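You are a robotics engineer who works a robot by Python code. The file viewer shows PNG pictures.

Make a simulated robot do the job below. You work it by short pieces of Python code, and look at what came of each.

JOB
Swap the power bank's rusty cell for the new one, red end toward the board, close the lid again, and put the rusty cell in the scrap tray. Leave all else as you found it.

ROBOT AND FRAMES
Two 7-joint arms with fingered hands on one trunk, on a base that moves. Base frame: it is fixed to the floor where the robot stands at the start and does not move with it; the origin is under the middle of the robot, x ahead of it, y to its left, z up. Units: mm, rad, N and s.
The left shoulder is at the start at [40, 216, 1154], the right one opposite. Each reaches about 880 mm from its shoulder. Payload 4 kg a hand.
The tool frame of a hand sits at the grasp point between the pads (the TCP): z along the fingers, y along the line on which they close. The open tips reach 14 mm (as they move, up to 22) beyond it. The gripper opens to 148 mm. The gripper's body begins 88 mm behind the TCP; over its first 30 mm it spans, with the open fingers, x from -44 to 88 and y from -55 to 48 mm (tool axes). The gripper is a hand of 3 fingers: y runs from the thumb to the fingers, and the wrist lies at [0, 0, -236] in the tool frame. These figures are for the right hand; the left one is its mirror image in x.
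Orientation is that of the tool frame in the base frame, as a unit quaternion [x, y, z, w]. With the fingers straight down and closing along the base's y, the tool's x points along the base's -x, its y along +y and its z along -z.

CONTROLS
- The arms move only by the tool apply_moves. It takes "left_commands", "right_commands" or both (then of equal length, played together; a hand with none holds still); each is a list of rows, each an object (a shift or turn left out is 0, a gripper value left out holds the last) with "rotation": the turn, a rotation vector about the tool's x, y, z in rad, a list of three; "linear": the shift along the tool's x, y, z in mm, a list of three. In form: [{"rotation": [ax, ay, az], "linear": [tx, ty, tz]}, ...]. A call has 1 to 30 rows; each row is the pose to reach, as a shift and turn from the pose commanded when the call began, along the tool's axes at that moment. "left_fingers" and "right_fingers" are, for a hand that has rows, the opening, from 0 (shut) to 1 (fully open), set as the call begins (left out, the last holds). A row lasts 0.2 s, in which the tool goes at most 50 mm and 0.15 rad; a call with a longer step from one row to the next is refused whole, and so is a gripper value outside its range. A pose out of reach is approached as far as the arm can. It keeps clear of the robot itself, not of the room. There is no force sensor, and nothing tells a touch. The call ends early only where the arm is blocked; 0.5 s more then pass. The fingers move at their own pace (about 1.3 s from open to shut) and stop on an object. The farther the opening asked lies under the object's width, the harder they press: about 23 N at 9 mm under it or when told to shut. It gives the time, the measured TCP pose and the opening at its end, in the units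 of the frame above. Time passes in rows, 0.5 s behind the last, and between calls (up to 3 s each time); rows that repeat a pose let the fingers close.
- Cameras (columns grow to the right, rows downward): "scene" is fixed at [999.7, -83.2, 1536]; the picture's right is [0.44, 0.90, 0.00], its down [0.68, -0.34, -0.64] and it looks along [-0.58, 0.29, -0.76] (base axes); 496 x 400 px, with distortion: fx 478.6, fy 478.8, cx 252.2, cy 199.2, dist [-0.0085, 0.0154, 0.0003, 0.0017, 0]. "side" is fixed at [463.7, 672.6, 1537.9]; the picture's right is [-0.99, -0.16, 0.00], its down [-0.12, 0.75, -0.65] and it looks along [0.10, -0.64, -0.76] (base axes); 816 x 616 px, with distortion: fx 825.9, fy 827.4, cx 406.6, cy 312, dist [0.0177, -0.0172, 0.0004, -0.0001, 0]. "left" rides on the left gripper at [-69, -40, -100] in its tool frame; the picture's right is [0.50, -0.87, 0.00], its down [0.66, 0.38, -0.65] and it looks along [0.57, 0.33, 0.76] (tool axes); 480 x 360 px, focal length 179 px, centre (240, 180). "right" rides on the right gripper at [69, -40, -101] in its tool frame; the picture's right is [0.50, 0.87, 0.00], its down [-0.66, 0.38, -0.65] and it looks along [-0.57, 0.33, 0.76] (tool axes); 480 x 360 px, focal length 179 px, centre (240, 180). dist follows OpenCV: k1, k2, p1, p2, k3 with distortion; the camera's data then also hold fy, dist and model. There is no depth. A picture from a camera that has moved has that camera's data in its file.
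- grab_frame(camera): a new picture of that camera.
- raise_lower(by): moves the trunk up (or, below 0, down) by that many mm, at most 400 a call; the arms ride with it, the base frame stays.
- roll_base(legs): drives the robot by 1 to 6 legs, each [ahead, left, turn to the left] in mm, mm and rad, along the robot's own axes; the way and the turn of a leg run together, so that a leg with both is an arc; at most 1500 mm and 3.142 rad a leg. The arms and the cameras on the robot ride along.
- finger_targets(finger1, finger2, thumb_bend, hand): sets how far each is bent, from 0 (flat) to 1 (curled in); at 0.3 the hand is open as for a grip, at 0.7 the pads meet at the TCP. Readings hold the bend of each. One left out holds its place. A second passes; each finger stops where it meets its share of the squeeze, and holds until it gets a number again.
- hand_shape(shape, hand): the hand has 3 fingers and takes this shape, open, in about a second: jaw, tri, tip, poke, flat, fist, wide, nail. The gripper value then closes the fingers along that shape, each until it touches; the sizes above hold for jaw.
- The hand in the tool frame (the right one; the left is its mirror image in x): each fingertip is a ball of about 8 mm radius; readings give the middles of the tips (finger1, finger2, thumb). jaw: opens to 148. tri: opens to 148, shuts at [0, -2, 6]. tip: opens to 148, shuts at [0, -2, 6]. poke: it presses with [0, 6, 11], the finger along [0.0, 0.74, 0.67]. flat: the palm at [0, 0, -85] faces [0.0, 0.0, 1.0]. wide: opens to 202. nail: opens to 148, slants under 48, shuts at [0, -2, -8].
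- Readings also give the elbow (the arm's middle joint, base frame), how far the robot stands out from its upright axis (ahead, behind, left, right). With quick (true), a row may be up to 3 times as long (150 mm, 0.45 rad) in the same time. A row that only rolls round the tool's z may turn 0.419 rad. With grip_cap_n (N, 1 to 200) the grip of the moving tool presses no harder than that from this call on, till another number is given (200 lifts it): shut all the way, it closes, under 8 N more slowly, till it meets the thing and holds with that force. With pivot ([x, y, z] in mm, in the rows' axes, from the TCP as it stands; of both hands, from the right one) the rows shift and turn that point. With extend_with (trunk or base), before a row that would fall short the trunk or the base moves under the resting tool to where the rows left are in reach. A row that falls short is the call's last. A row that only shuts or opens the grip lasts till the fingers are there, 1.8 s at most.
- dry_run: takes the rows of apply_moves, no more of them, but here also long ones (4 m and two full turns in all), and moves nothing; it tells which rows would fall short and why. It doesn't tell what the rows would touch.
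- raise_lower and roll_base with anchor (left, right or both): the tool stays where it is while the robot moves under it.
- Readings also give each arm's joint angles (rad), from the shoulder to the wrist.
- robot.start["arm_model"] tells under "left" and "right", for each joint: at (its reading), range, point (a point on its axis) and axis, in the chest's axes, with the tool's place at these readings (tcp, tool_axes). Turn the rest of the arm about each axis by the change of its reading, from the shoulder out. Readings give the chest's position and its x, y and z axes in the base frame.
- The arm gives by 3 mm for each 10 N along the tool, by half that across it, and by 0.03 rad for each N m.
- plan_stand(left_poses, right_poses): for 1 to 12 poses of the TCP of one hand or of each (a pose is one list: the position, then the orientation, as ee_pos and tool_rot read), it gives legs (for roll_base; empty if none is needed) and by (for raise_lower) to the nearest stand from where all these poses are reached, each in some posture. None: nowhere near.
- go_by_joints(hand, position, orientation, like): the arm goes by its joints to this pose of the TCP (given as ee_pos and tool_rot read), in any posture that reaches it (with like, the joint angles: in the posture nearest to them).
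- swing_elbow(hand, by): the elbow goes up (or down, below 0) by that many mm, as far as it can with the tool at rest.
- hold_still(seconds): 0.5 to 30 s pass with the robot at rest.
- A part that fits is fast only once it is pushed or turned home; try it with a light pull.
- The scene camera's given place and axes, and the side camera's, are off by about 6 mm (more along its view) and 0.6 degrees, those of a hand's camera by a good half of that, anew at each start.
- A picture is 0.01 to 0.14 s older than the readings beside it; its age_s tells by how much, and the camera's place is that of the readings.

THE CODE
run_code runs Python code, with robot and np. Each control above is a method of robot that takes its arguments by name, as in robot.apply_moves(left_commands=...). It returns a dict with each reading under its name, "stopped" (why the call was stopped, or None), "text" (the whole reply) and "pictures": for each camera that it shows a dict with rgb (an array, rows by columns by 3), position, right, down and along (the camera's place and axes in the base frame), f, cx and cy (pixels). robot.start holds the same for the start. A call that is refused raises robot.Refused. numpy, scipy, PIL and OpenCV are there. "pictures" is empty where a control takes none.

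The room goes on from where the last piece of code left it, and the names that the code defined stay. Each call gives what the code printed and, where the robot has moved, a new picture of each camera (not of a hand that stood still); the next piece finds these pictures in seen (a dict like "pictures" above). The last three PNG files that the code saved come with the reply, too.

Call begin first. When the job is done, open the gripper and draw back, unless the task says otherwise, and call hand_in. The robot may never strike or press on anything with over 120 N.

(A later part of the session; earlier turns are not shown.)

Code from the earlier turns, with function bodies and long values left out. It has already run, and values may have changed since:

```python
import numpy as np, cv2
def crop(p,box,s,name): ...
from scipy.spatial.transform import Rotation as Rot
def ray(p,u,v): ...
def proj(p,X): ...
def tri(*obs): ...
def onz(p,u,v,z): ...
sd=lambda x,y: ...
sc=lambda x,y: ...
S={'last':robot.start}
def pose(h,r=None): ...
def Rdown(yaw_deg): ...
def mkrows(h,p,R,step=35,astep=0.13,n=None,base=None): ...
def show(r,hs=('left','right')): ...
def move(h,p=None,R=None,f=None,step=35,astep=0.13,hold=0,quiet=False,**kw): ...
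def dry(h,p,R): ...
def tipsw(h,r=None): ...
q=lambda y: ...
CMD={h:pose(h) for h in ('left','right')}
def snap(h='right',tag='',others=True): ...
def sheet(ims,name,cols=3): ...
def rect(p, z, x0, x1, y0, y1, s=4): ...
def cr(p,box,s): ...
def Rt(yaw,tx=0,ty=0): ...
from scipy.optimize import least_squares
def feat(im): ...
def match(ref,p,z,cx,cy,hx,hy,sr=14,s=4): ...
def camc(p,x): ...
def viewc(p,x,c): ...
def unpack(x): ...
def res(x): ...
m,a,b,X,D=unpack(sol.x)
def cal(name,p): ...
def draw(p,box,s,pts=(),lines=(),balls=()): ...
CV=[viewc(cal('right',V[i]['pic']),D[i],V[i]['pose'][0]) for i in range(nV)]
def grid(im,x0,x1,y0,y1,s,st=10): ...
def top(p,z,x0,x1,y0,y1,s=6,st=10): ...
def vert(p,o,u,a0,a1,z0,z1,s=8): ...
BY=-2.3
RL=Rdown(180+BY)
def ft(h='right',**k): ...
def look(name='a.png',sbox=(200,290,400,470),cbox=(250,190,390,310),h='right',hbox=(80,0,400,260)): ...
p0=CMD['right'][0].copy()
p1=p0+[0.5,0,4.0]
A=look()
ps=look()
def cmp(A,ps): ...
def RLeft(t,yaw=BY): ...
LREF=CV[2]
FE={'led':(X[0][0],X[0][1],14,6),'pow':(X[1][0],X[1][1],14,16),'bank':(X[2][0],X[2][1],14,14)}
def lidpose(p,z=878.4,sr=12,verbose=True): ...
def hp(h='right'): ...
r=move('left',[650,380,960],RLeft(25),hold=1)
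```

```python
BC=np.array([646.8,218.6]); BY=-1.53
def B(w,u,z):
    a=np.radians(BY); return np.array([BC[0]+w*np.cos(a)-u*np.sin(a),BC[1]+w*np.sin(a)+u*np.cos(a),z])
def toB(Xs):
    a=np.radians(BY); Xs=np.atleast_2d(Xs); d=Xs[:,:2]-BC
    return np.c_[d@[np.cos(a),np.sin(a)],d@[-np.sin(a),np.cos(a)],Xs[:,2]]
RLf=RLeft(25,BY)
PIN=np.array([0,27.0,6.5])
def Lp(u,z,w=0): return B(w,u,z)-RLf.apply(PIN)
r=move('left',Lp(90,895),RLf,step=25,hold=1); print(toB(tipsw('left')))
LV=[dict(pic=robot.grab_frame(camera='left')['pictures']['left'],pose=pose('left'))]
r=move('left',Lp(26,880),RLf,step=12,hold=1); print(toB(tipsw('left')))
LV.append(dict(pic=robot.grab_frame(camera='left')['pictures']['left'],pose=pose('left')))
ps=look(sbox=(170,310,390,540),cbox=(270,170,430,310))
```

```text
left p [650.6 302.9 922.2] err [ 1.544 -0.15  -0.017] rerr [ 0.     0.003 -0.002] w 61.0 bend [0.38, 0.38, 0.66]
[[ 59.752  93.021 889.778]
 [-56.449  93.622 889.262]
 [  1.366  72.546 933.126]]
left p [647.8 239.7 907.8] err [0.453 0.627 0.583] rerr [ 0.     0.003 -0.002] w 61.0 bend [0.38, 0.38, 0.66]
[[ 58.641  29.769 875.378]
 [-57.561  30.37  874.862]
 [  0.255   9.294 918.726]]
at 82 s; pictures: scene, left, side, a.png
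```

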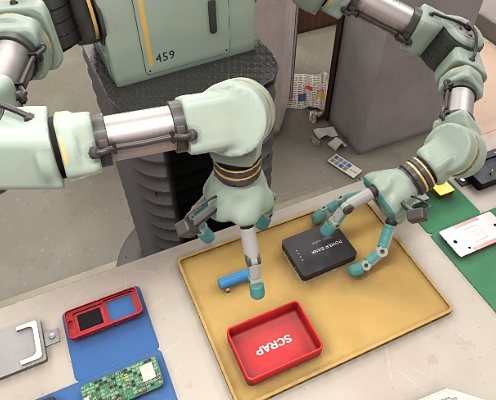

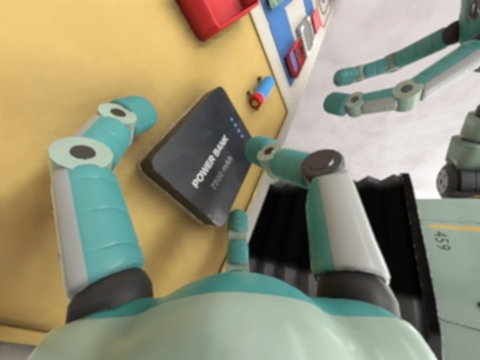

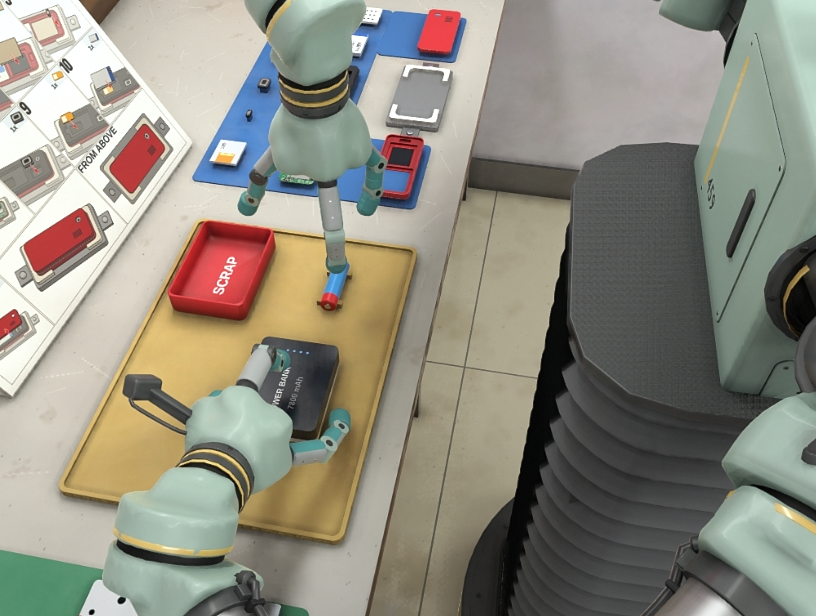

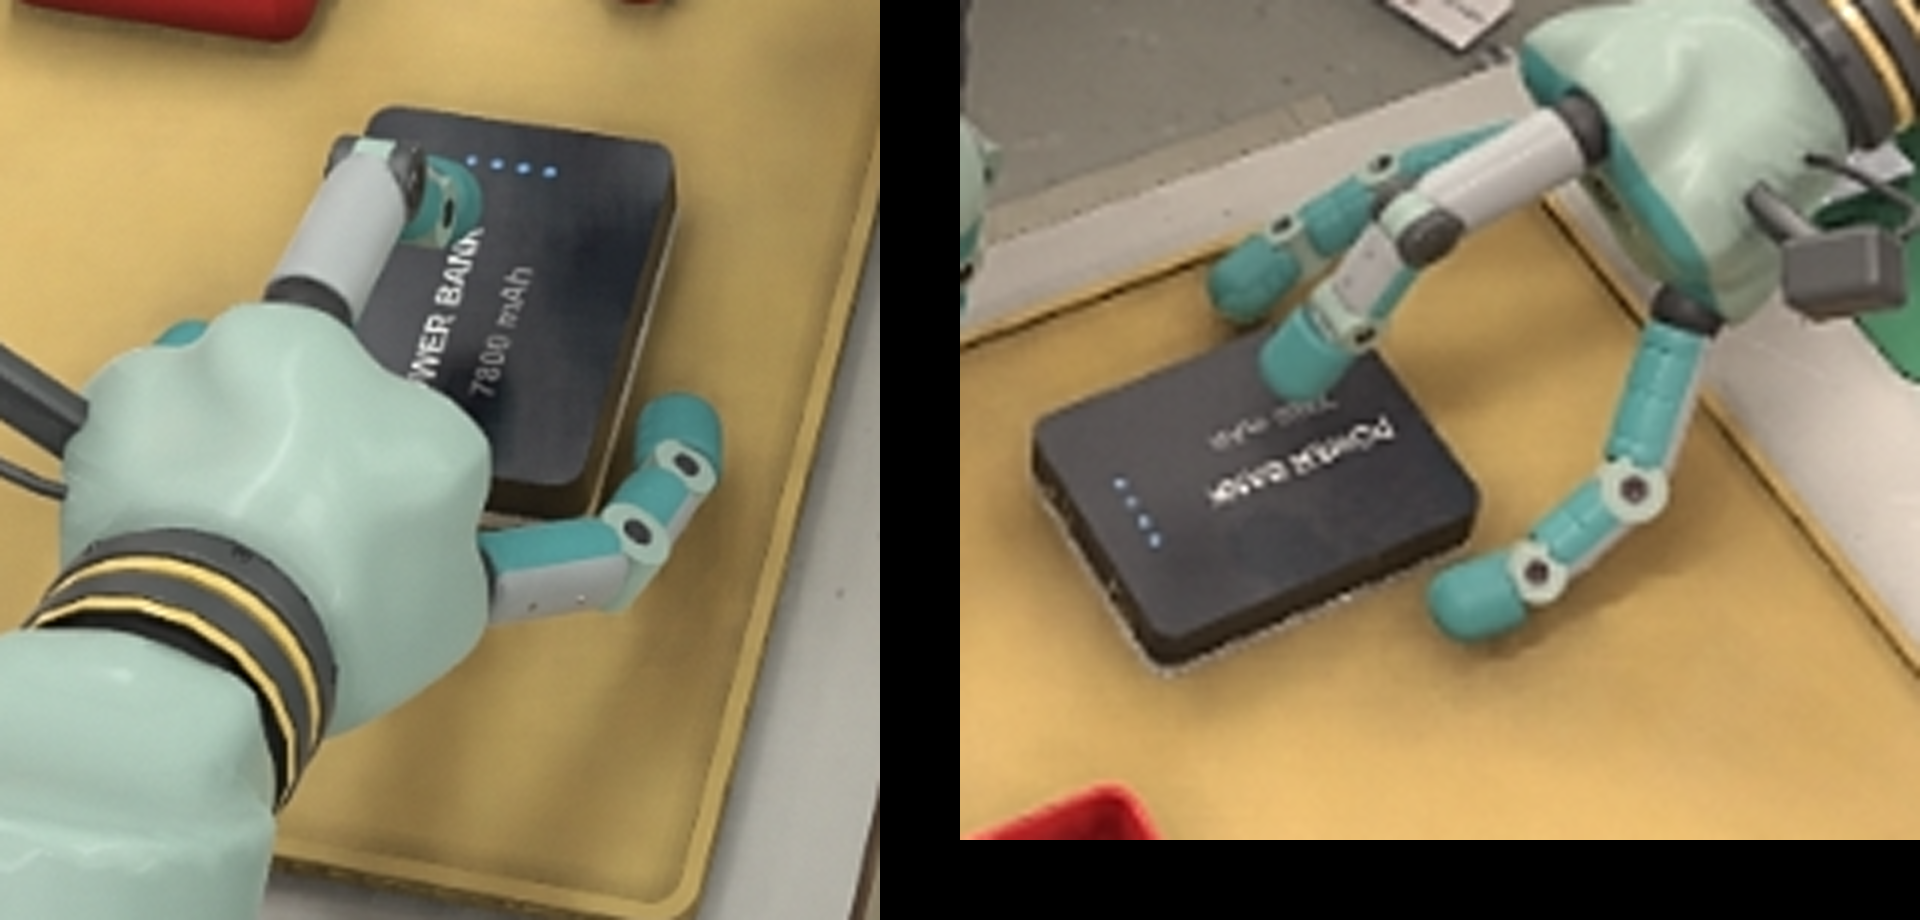

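```python
r=move('left',Lp(85,885),RLf,step=20,hold=1)
RL=Rdown(180+BY)
ft(finger1=0.535,finger2=0.535,thumb_bend=0.265)
GL=B(-34,-18,879.5)
r=move('right',GL+[0,0,50],RL,hold=1)
r=move('right',GL+[0,0,18],RL,step=10,hold=1); print(toB(tipsw('right')))
e=pose('right')[0]-CMD['right'][0]
r=move('right',GL-[e[0]*.6,e[1]*.6,0.5],RL,step=5,hold=1,grip_cap_n=200); print(toB(tipsw('right')))
ps=look(sbox=(170,280,390,510),cbox=(260,160,420,300))
```

```text
left p [649.1 298.7 912.5] err [0.178 0.648 0.283] rerr [ 0.     0.002 -0.003] w 61.0 bend [0.38, 0.38, 0.66]
{'finger1': 0.535, 'finger2': 0.535, 'thumb_bend': 0.265} [0.53, 0.53, 0.3] [[35.0, 20.0, 5.8], [-34.7, 20.9, 5.2], [-0.4, -91.6, 2.1]] 102.2 None
right p [611.1 201.7 929.9] err [-1.232  0.186  0.4  ] rerr [0.    0.006 0.004] w 102.2 bend [0.53, 0.53, 0.3]
right p [611.3 201.3 898.6] err [-1.032 -0.214  1.1  ] rerr [-0.001  0.007  0.004] w 102.2 bend [0.53, 0.53, 0.3]
[[-54.923 -53.332 892.994]
 [-56.103  16.365 893.496]
 [ 56.555 -17.472 895.853]]
right p [612.6 200.8 879.4] err [-0.35  -0.843  0.4  ] rerr [-0.001  0.007  0.004] w 101.1 bend [0.53, 0.53, 0.31]
[[-53.61  -53.797 873.794]
 [-54.79   15.9   874.296]
 [ 57.563 -18.44  875.656]]
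at 88 s; pictures: scene, right, left, side, a.png
```

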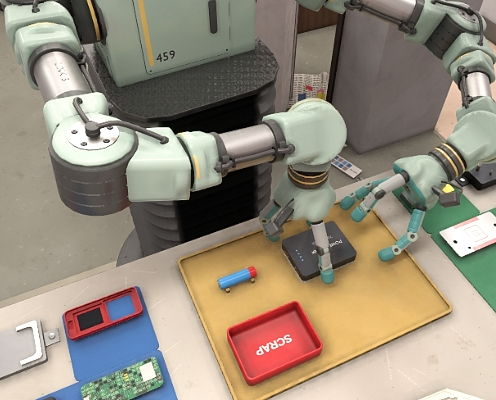

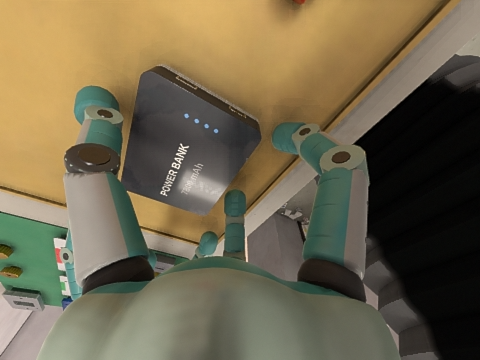

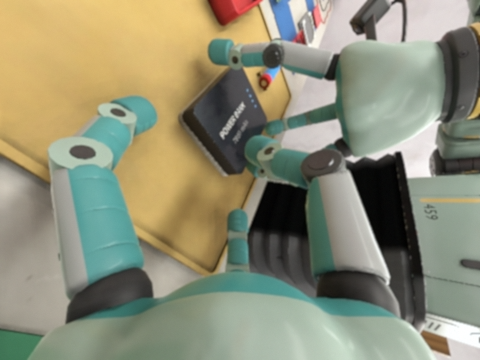

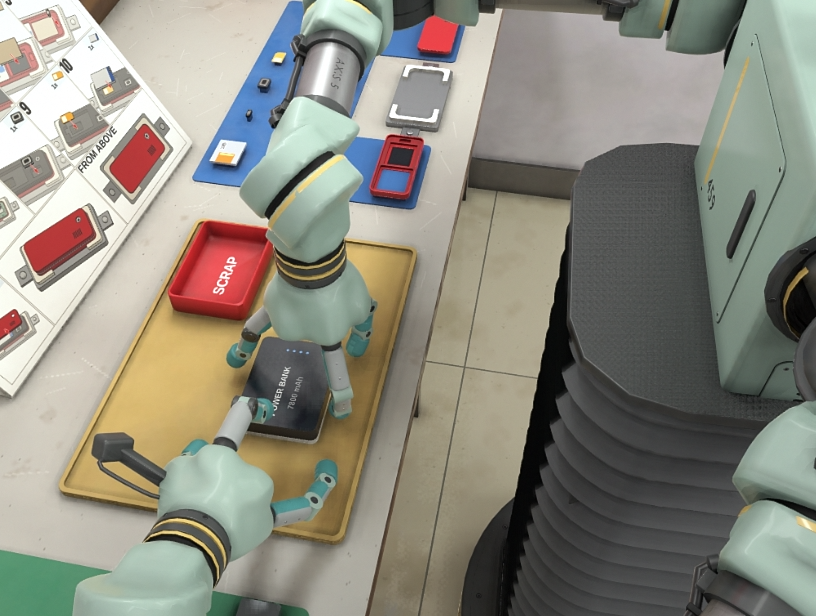

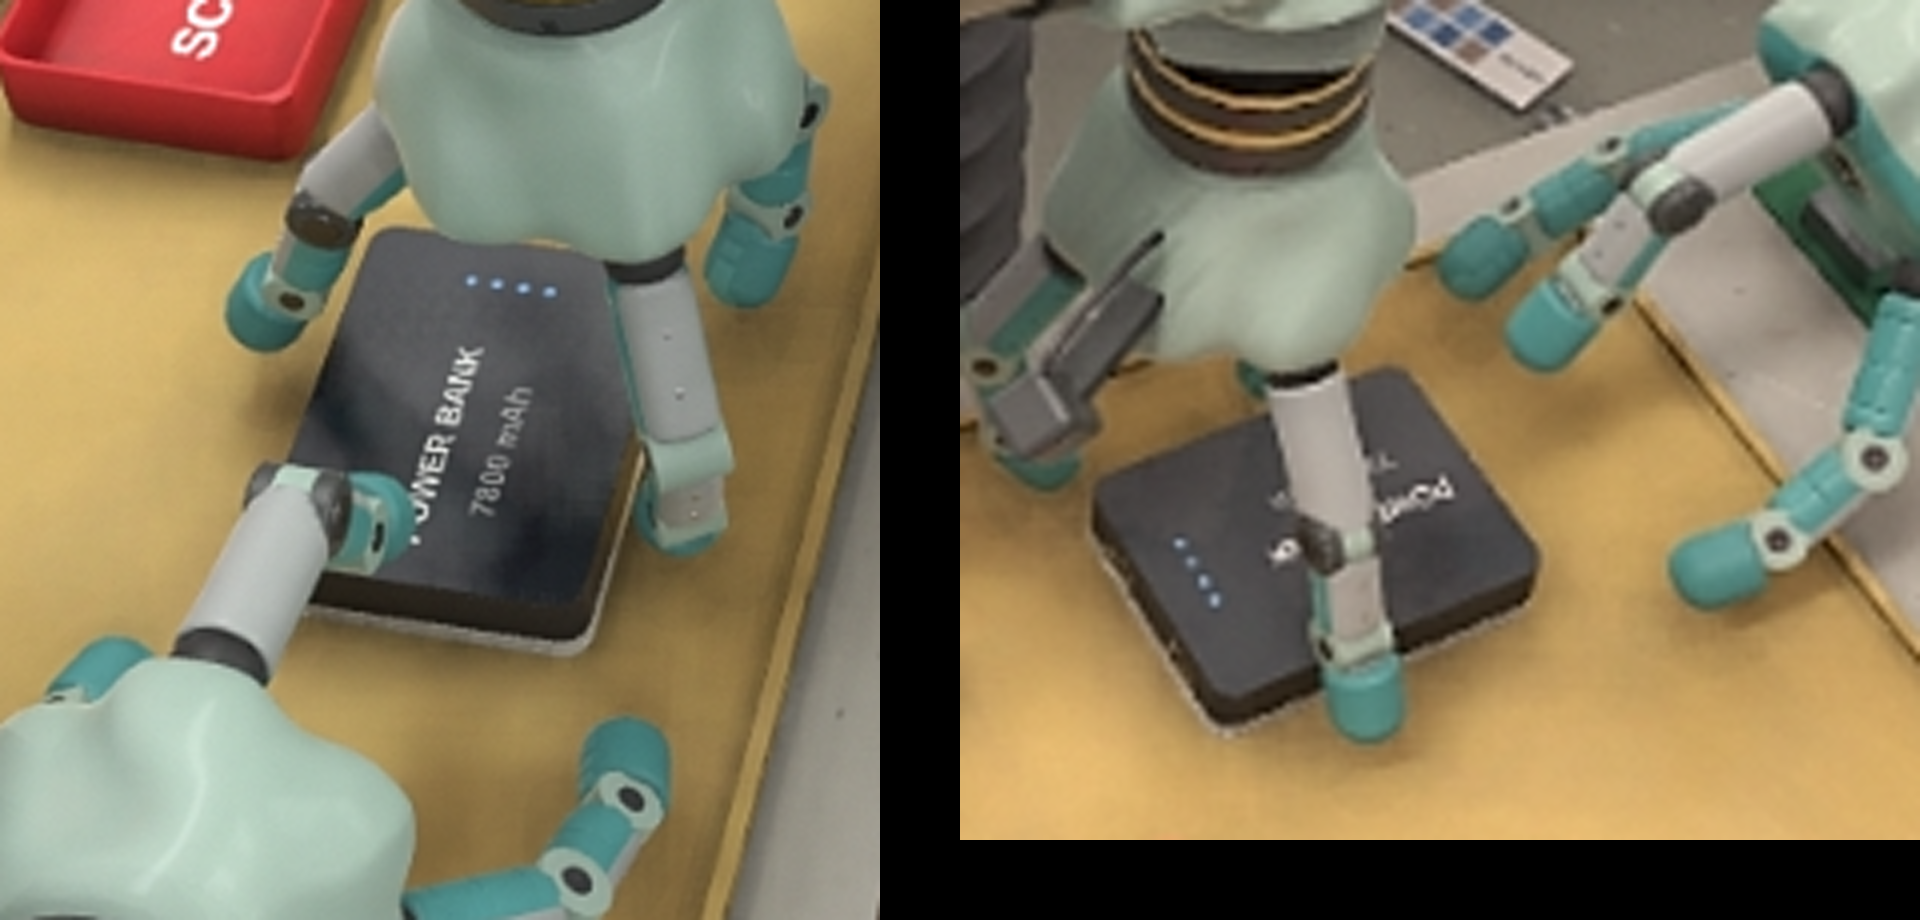

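```python
pR=CMD['right'][0]+[0,0.5,-1.0]
r=move('right',pR,RL,hold=1)
ft(finger1=0.58,finger2=0.58,thumb_bend=0.30)
ft(finger1=0.68,finger2=0.68,thumb_bend=0.44)
r=robot.hold_still(seconds=0.5); S['last']=r
print(toB(tipsw('right')))
G0=dict(pic=hp(),pose=pose('right')); lidpose(G0['pic'])
r=move('right',pR+[0,0,14],RL,step=2.5,hold=2); print(toB(tipsw('right')))
G1=dict(pic=hp(),pose=pose('right'))
ps=look(sbox=(170,280,390,510),cbox=(260,160,420,300))
sheet([cr(G0['pic'],(100,40,320,240),4),cr(G1['pic'],(100,40,320,240),4)],'b.png',2)
```

```text
right p [613.  200.7 878.3] err [ 0.05  -1.443  0.3  ] rerr [-0.001  0.007  0.004] w 101.1 bend [0.53, 0.53, 0.31]
{'finger1': 0.58, 'finger2': 0.58, 'thumb_bend': 0.3} [0.57, 0.57, 0.31] [[27.5, 15.8, 5.3], [-28.0, 16.3, 6.0], [-0.2, -85.9, 5.0]] 90.9 None
{'finger1': 0.68, 'finger2': 0.68, 'thumb_bend': 0.44} [0.59, 0.6, 0.39] [[19.6, 17.2, 9.9], [-19.2, 15.7, 9.9], [-0.2, -72.6, 4.8]] 77.6 None
[[-50.195 -35.378 868.95 ]
 [-48.138   2.724 869.993]
 [ 40.207 -16.173 874.691]]
lid [642.133 219.082] yaw -1.68 n 3 res 0.35
right p [612.7 202.  891.4] err [-0.25  -0.143 -0.6  ] rerr [-0.003  0.009  0.004] w 76.4 bend [0.58, 0.58, 0.43]
[[-56.454 -37.529 880.751]
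 [-55.311   0.275 880.33 ]
 [ 33.016 -17.447 886.437]]
at 93 s; pictures: scene, right, side, a.png, b.png
```

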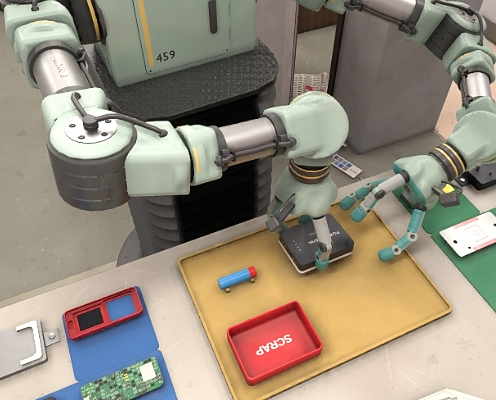

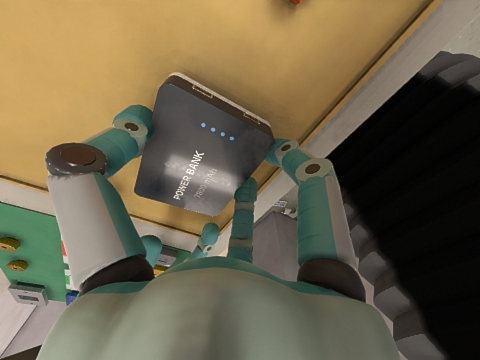

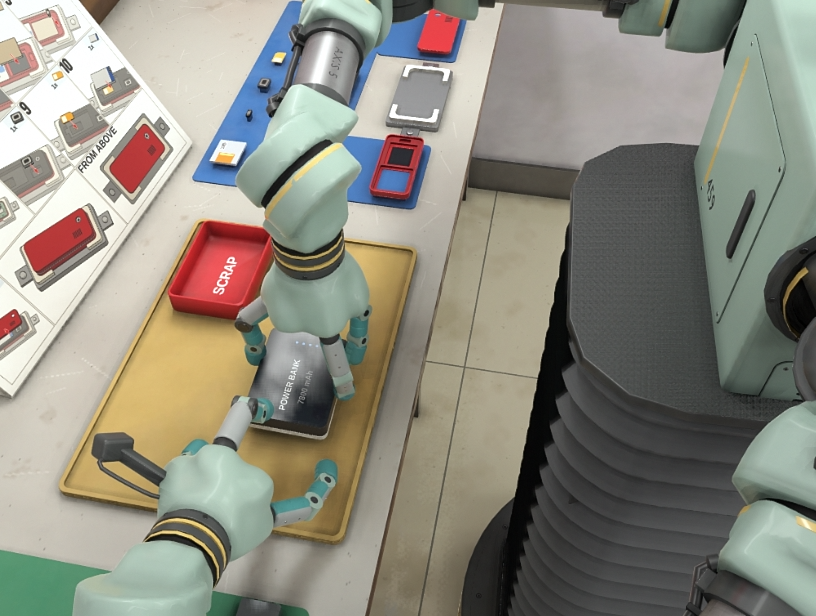

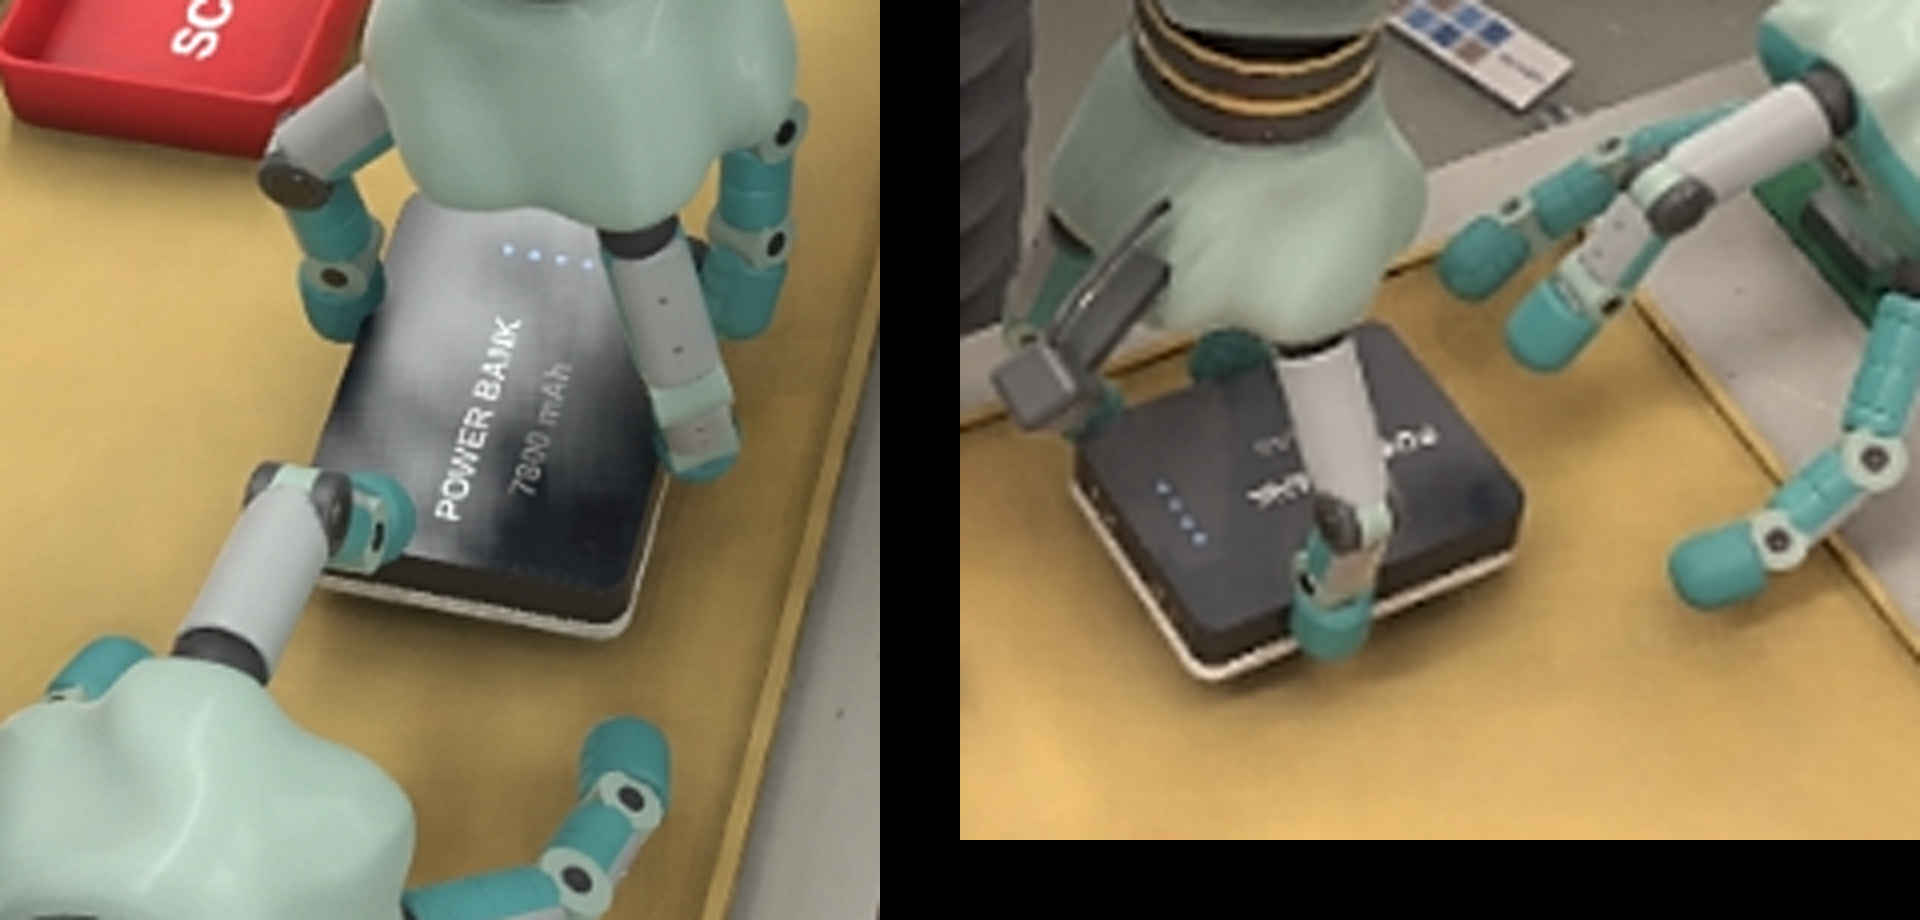

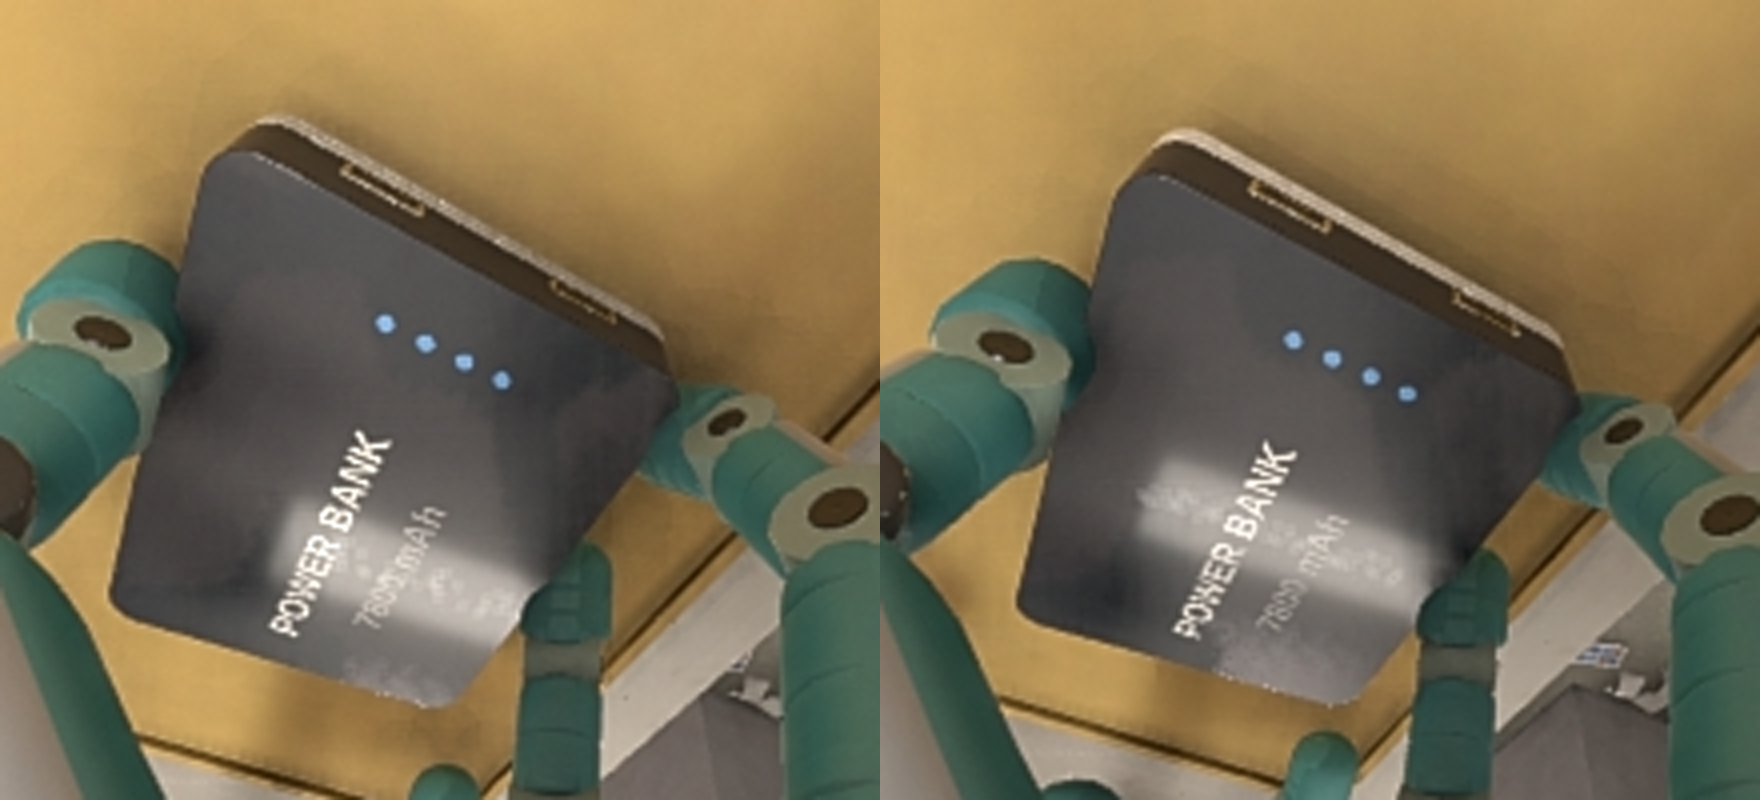

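```python
T0=(np.array([648.0,217.5,878.4]),Rot.from_euler('z',-2.3,degrees=True))
def rectT(p,T,a0,a1,b0,b1,s=4,h=0):
    xs=a1-(np.arange(int(round((a1-a0)*s)))+.5)/s; ys=b1-(np.arange(int(round((b1-b0)*s)))+.5)/s
    Xx,Yy=np.meshgrid(xs,ys,indexing='ij'); W=T[0]+T[1].apply(np.stack([Xx,Yy,np.full_like(Xx,h)],-1).reshape(-1,3))
    uv=proj(p,W).reshape(Xx.shape+(2,)).astype(np.float32)
    return cv2.remap(p['rgb'],uv[...,0],uv[...,1],cv2.INTER_CUBIC)
PATCH=[(0,-37,14,5),(5,30,6,12),(5,12,6,10),(5,-8,6,12),(-10,22,6,11),(-10,2,6,11)]
def matchT(p,T,pt,sr,s=4):
    cx,cy,hx,hy=pt
    Tm=feat(rectT(LREF,T0,cx-hx-6,cx+hx+6,cy-hy-6,cy+hy+6,s))[6*s:-6*s,6*s:-6*s]
    I=feat(rectT(p,T,cx-hx-sr-6,cx+hx+sr+6,cy-hy-sr-6,cy+hy+sr+6,s))[6*s:-6*s,6*s:-6*s]
    M=cv2.matchTemplate(I,Tm,cv2.TM_CCOEFF_NORMED); _,mx,_,(j,i)=cv2.minMaxLoc(M)
    if not(0<i<M.shape[0]-1 and 0<j<M.shape[1]-1): return None,0
    di=(M[i-1,j]-M[i+1,j])/(2*(M[i-1,j]-2*M[i,j]+M[i+1,j])); dj=(M[i,j-1]-M[i,j+1])/(2*(M[i,j-1]-2*M[i,j]+M[i,j+1]))
    return proj(p,T[0]+T[1].apply([cx-((i+di)/s-sr),cy-((j+dj)/s-sr),0]))[0],mx
def fitlid(cams,T,srs=(8,3,2),thr=0.7,prior=(10,10,10,.1,.1,.1)):
    Ti=T
    for sr in srs:
        ob=[]
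        for p in cams:
            for pt in PATCH:
                uv,mx=matchT(p,T,pt,sr)
                if mx>thr: ob.append((p,np.array([pt[0],pt[1],0.]),uv))
        def rs(x): return np.concatenate([(proj(p,Ti[0]+x[:3]+(Rot.from_rotvec(x[3:])*Ti[1]).apply(q))[0]-uv)/.2 for p,q,uv in ob]+[x/np.array(prior)])
        s_=least_squares(rs,np.zeros(6),loss='soft_l1'); x=s_.x; T=(Ti[0]+x[:3],Rot.from_rotvec(x[3:])*Ti[1])
    print('lid',T[0],'rpy',T[1].as_euler('xyz',degrees=True),'n',len(ob),'rms',(np.sqrt(np.mean(rs(x)[:-6]**2))*.2).round(2),'sd',np.sqrt(np.diag(np.linalg.inv(s_.jac.T@s_.jac))))
    return T
def rrect(hw=39.75,hl=51.25,r=7):
    o=[]
    for k,(sx,sy) in enumerate([(1,1),(-1,1),(-1,-1),(1,-1)]):
        for t in np.linspace(k*np.pi/2,(k+1)*np.pi/2,6): o.append([sx*(hw-r)+r*np.cos(t),sy*(hl-r)+r*np.sin(t),0])
    return np.array(o+[o[0]])
def lidlines(T,hs=(0,-16.4,-22.9)): return [(T[0]+T[1].apply(rrect()+[0,0,h]),c) for h,c in zip(hs,[(0,255,0),(255,0,0),(0,255,255)])]
def cams(*names): return [cal(n,robot.grab_frame(camera=n)['pictures'][n]) for n in names]
cs=cams('right','side','scene')
TL=fitlid(cs[:2],(np.array([636,218,890.]),Rot.from_euler('z',-1.6,degrees=True)))
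sheet([draw(cs[0],(110,50,300,230),4,lines=lidlines(TL)),draw(cs[1],(230,310,380,460),5,lines=lidlines(TL)),draw(cs[2],(265,200,370,290),7,lines=lidlines(TL))],'a.png',3)
print(S['last']['right_fingertips']); print(TL[1].inv().apply(tipsw('right')-TL[0]))
```

```text
lid [635.765 218.262 891.215] rpy [-2.171 -3.899 -1.288] n 12 rms 0.15 sd [0.062 0.087 0.118 0.006 0.013 0.003]
[[19.9, 22.8, 10.9], [-17.9, 21.5, 11.2], [0.2, -66.7, 4.4]]
[[-46.194 -36.401  -8.725]
 [-44.923   1.39   -7.802]
 [ 43.54  -16.694  -8.395]]
at 93 s; pictures: none, as the robot has not moved
```

View /workdir/runs/start0/a.png

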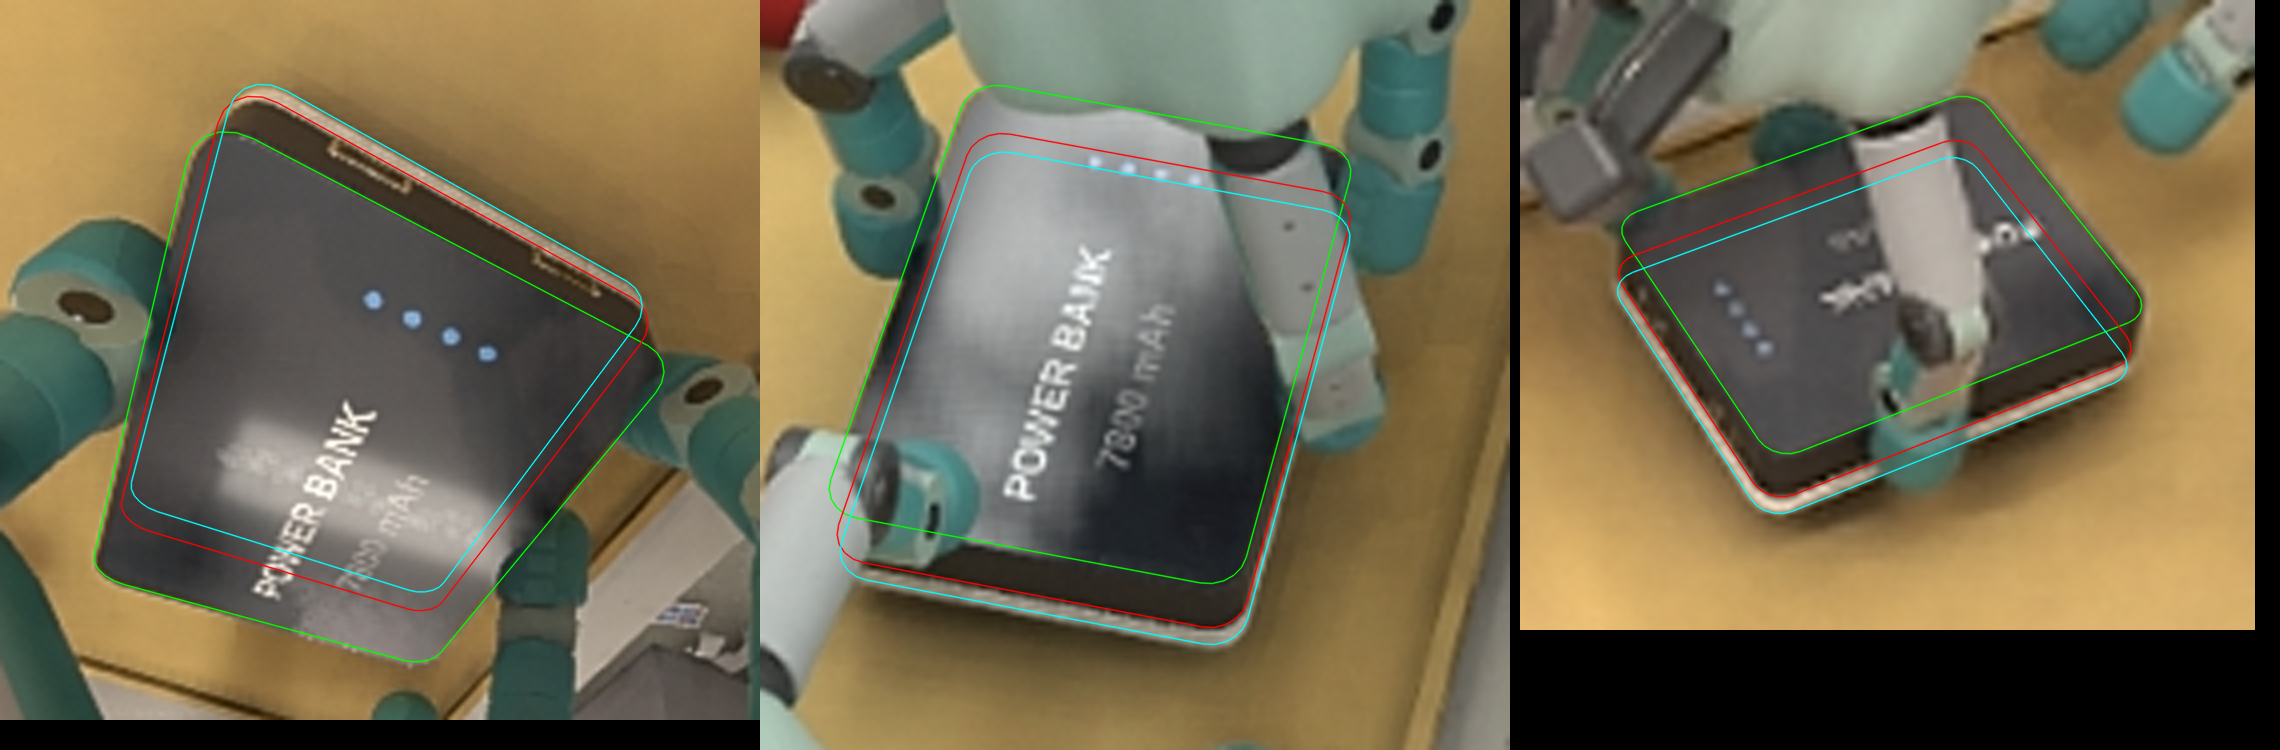

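```python
import itertools
_n=itertools.count()
def out(ims,cols=3):
    sheet(ims,'v%d.png'%next(_n),cols)
def carry(h,T,Tgoal,**k):
    dR=Tgoal[1]*T[1].inv(); p,R=CMD[h]
    return move(h,Tgoal[0]+dR.apply(p-T[0]),dR*R,**k)
TG=(B(0,0,894),Rot.from_euler('z',BY,degrees=True))
r=carry('right',TL,TG,step=3,astep=0.02,hold=2)
cs=cams('right','side','scene'); TL=fitlid(cs[:2],TG)
print(TL[1].inv().apply(tipsw('right')-TL[0]))
dry('left',Lp(27,874.3),RLf)
r=move('left',Lp(55,876),RLf,step=10,hold=1); print(toB(tipsw('left')))
```

```text
right p [623.8 202.9 895. ] err [-0.221  0.401 -0.678] rerr [-0.005  0.003  0.   ] w 76.4 bend [0.58, 0.58, 0.43]
lid [646.801 219.744 893.555] rpy [ 0.396  0.088 -1.728] n 12 rms 0.15 sd [0.074 0.069 0.086 0.004 0.012 0.003]
[[-46.002 -37.156  -8.268]
 [-44.701   0.641  -7.676]
 [ 43.746 -17.53   -7.506]]
every row is in reach
left fingertips at the last pose, as now bent (base frame): [[706.0, 247.0, 869.0], [590.0, 251.0, 868.0], [648.0, 228.0, 912.0]]
left p [648.7 269.  903.7] err [0.579 0.937 0.483] rerr [ 0.     0.004 -0.004] w 61.0 bend [0.38, 0.38, 0.66]
[[ 58.762  58.922 871.242]
 [-57.438  59.844 870.798]
 [  0.346  38.608 914.626]]
at 96 s; pictures: scene, right, left, side
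```

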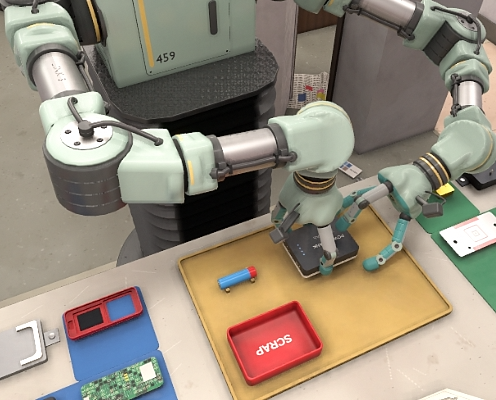

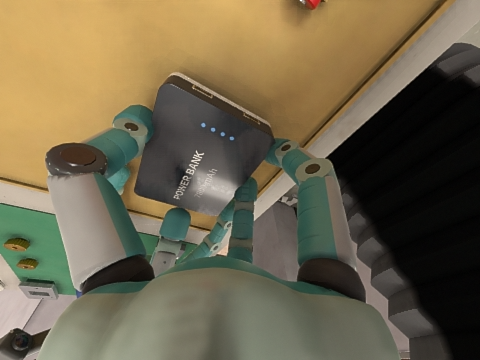

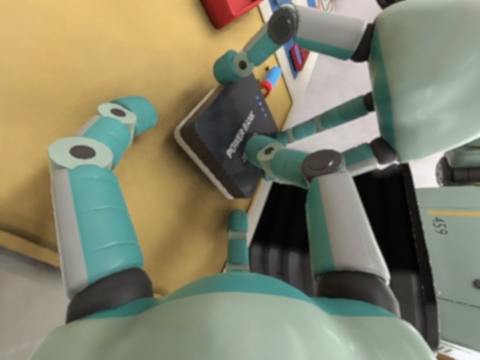

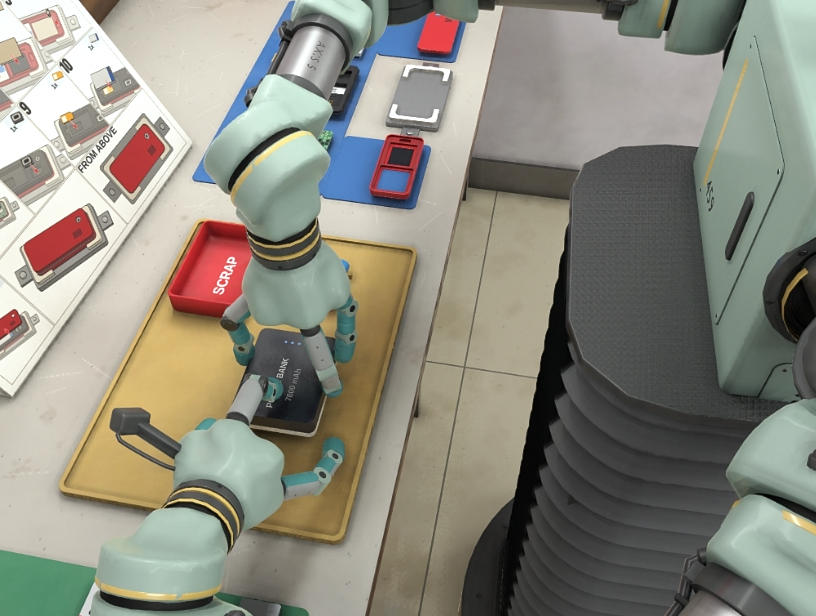

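```python
r=move('left',Lp(26,873.8,-0.5),RLf,step=6,hold=1); print(toB(tipsw('left')))
ft('left',finger1=0.425,finger2=0.425)
print(TL[1].inv().apply(tipsw('left')-TL[0]))
def view3(T=None,balls=True):
    cs=cams('left','side','scene','right'); ln=lidlines(T) if T else ()
    bl=[(tipsw('left'),8,(255,255,0))] if balls else ()
    out([draw(cs[0],(90,50,300,230),4),draw(cs[1],(215,320,380,470),5,lines=ln,balls=bl),draw(cs[2],(275,195,395,295),7,lines=ln,balls=bl),draw(cs[3],(90,50,300,250),4,lines=ln,balls=bl)],2)
    return cs
cs=view3(TL)
```

```text
left p [646.9 239.6 899.6] err [ 0.053  0.514 -1.417] rerr [ 0.     0.004 -0.004] w 61.0 bend [0.38, 0.38, 0.66]
[[ 57.748  29.484 867.142]
 [-58.452  30.406 866.698]
 [ -0.668   9.17  910.526]]
{'finger1': 0.425, 'finger2': 0.425} [0.42, 0.42, 0.66] [[-52.5, 30.4, 6.6], [52.9, 30.3, 6.3], [0.2, -14.9, 6.1]] 54.1 None
[[ 52.016  26.709 -24.21 ]
 [-53.383  27.031 -23.738]
 [ -0.6     8.347  17.313]]
at 98 s; pictures: scene, left, side, v0.png
```

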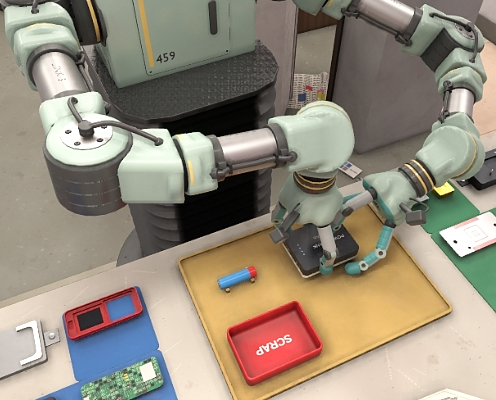

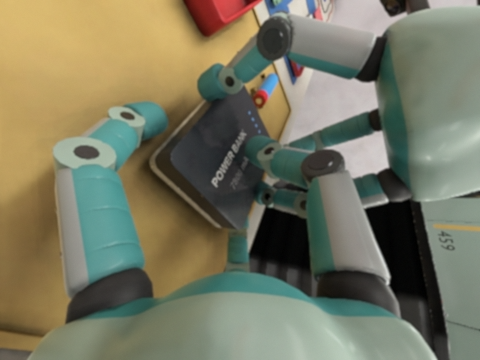

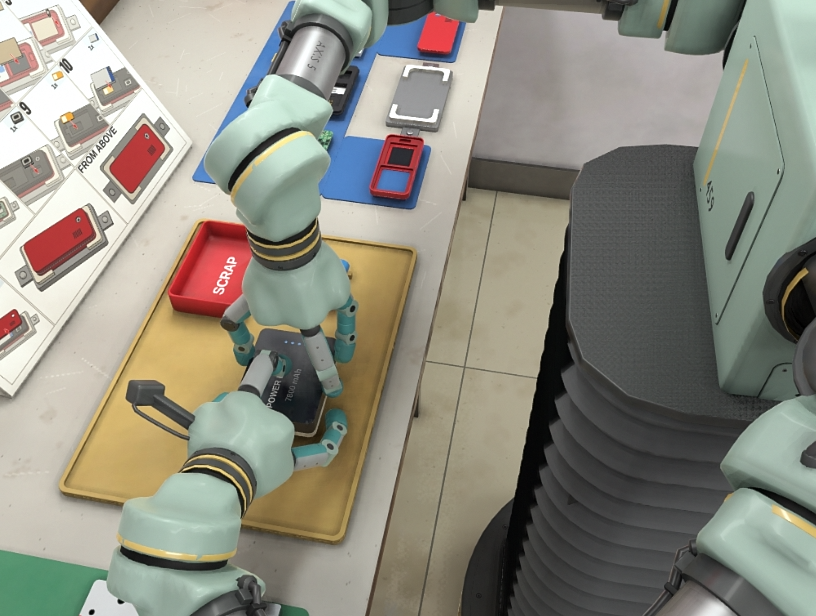

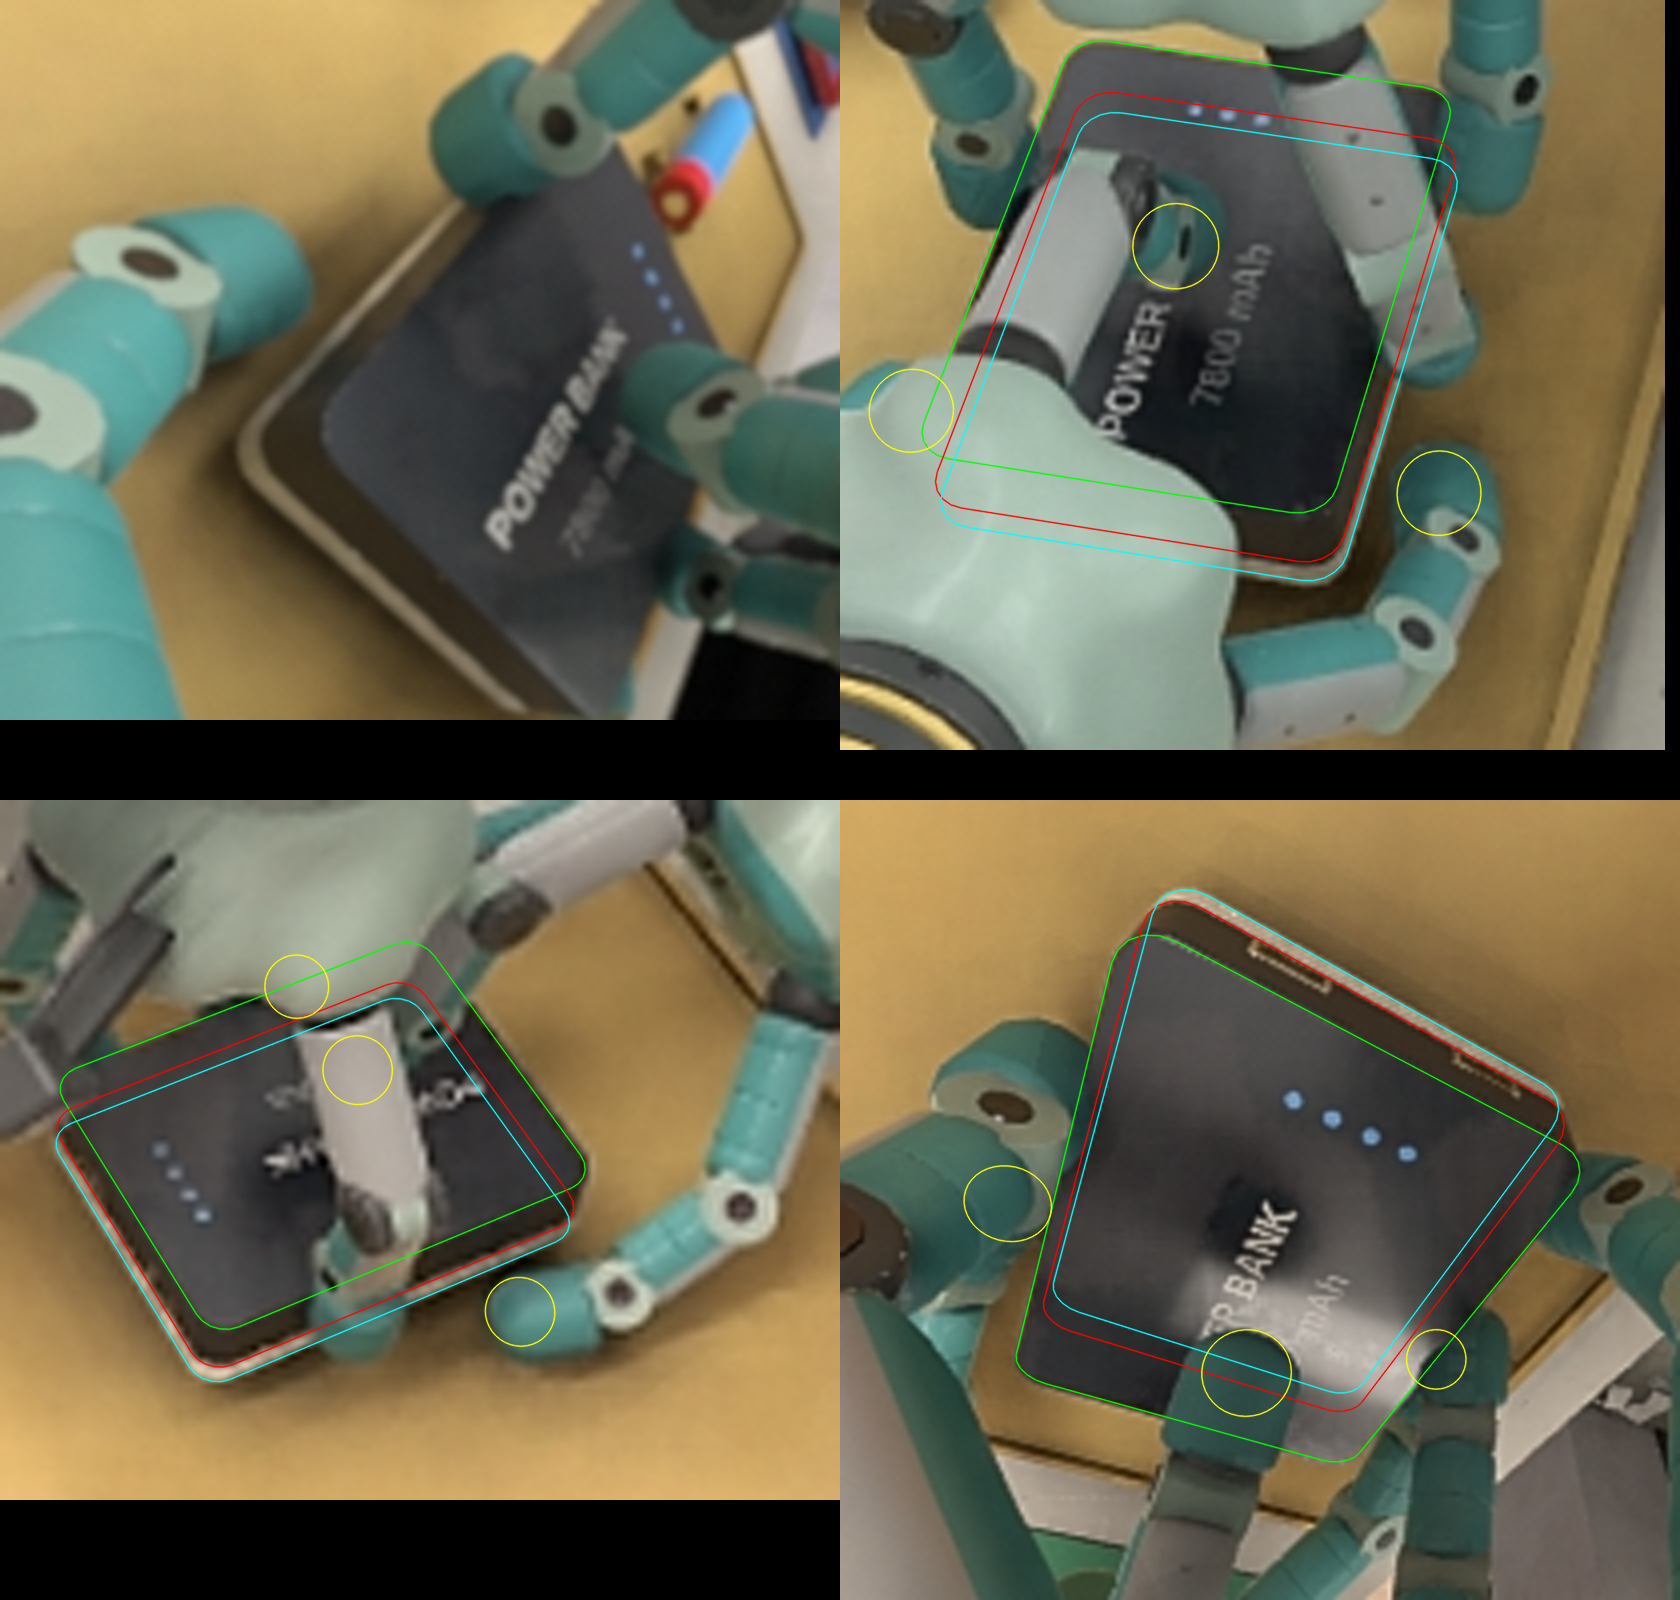

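```python
r=move('left',Lp(26,874.6,0),RLf,hold=1)
ft('left',finger1=0.455,finger2=0.455)
print(TL[1].inv().apply(tipsw('left')-TL[0]))
ft('left',finger1=0.56,finger2=0.56)
r=robot.hold_still(seconds=0.5); S['last']=r; show(r)
cs=cams('right','side'); TL=fitlid(cs,TL,srs=(4,2))
print(TL[1].inv().apply(tipsw('left')-TL[0]))
print(TL[1].inv().apply(tipsw('right')-TL[0]))
cs=view3(TL)
```

```text
left p [649.3 239.8 900.3] err [ 1.953  0.727 -1.517] rerr [ 0.     0.001 -0.002] w 54.2 bend [0.42, 0.42, 0.66]
{'finger1': 0.455, 'finger2': 0.455} [0.45, 0.45, 0.66] [[-47.8, 26.8, 6.0], [46.4, 26.7, 6.0], [0.2, -14.9, 6.1]] 48.6 None
[[ 49.409  25.628 -20.21 ]
 [-44.791  25.462 -20.207]
 [  1.397   8.109  17.616]]
{'finger1': 0.56, 'finger2': 0.56} [0.48, 0.46, 0.66] [[-44.3, 22.8, 5.6], [46.8, 23.3, 7.0], [0.2, -14.9, 6.1]] 43.0 None
left p [649.6 240.2 900. ] err [ 2.253  1.127 -1.817] rerr [ 0.003  0.001 -0.002] w 43.0 bend [0.48, 0.46, 0.66]
right p [624.6 203.3 895.8] err [0.579 0.801 0.122] rerr [-0.002  0.    -0.003] w 76.4 bend [0.57, 0.58, 0.44]
lid [646.815 218.826 895.251] rpy [ 2.327 -0.818 -0.851] n 8 rms 0.22 sd [0.095 0.097 0.136 0.006 0.017 0.003]
[[ 46.547  24.628 -19.98 ]
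 [-44.564  24.86  -19.677]
 [  2.332  10.186  15.209]]
[[-44.782 -35.714  -7.482]
 [-45.289   1.9    -8.078]
 [ 43.362 -16.924  -7.98 ]]
at 101 s; pictures: scene, left, side, v1.png
```

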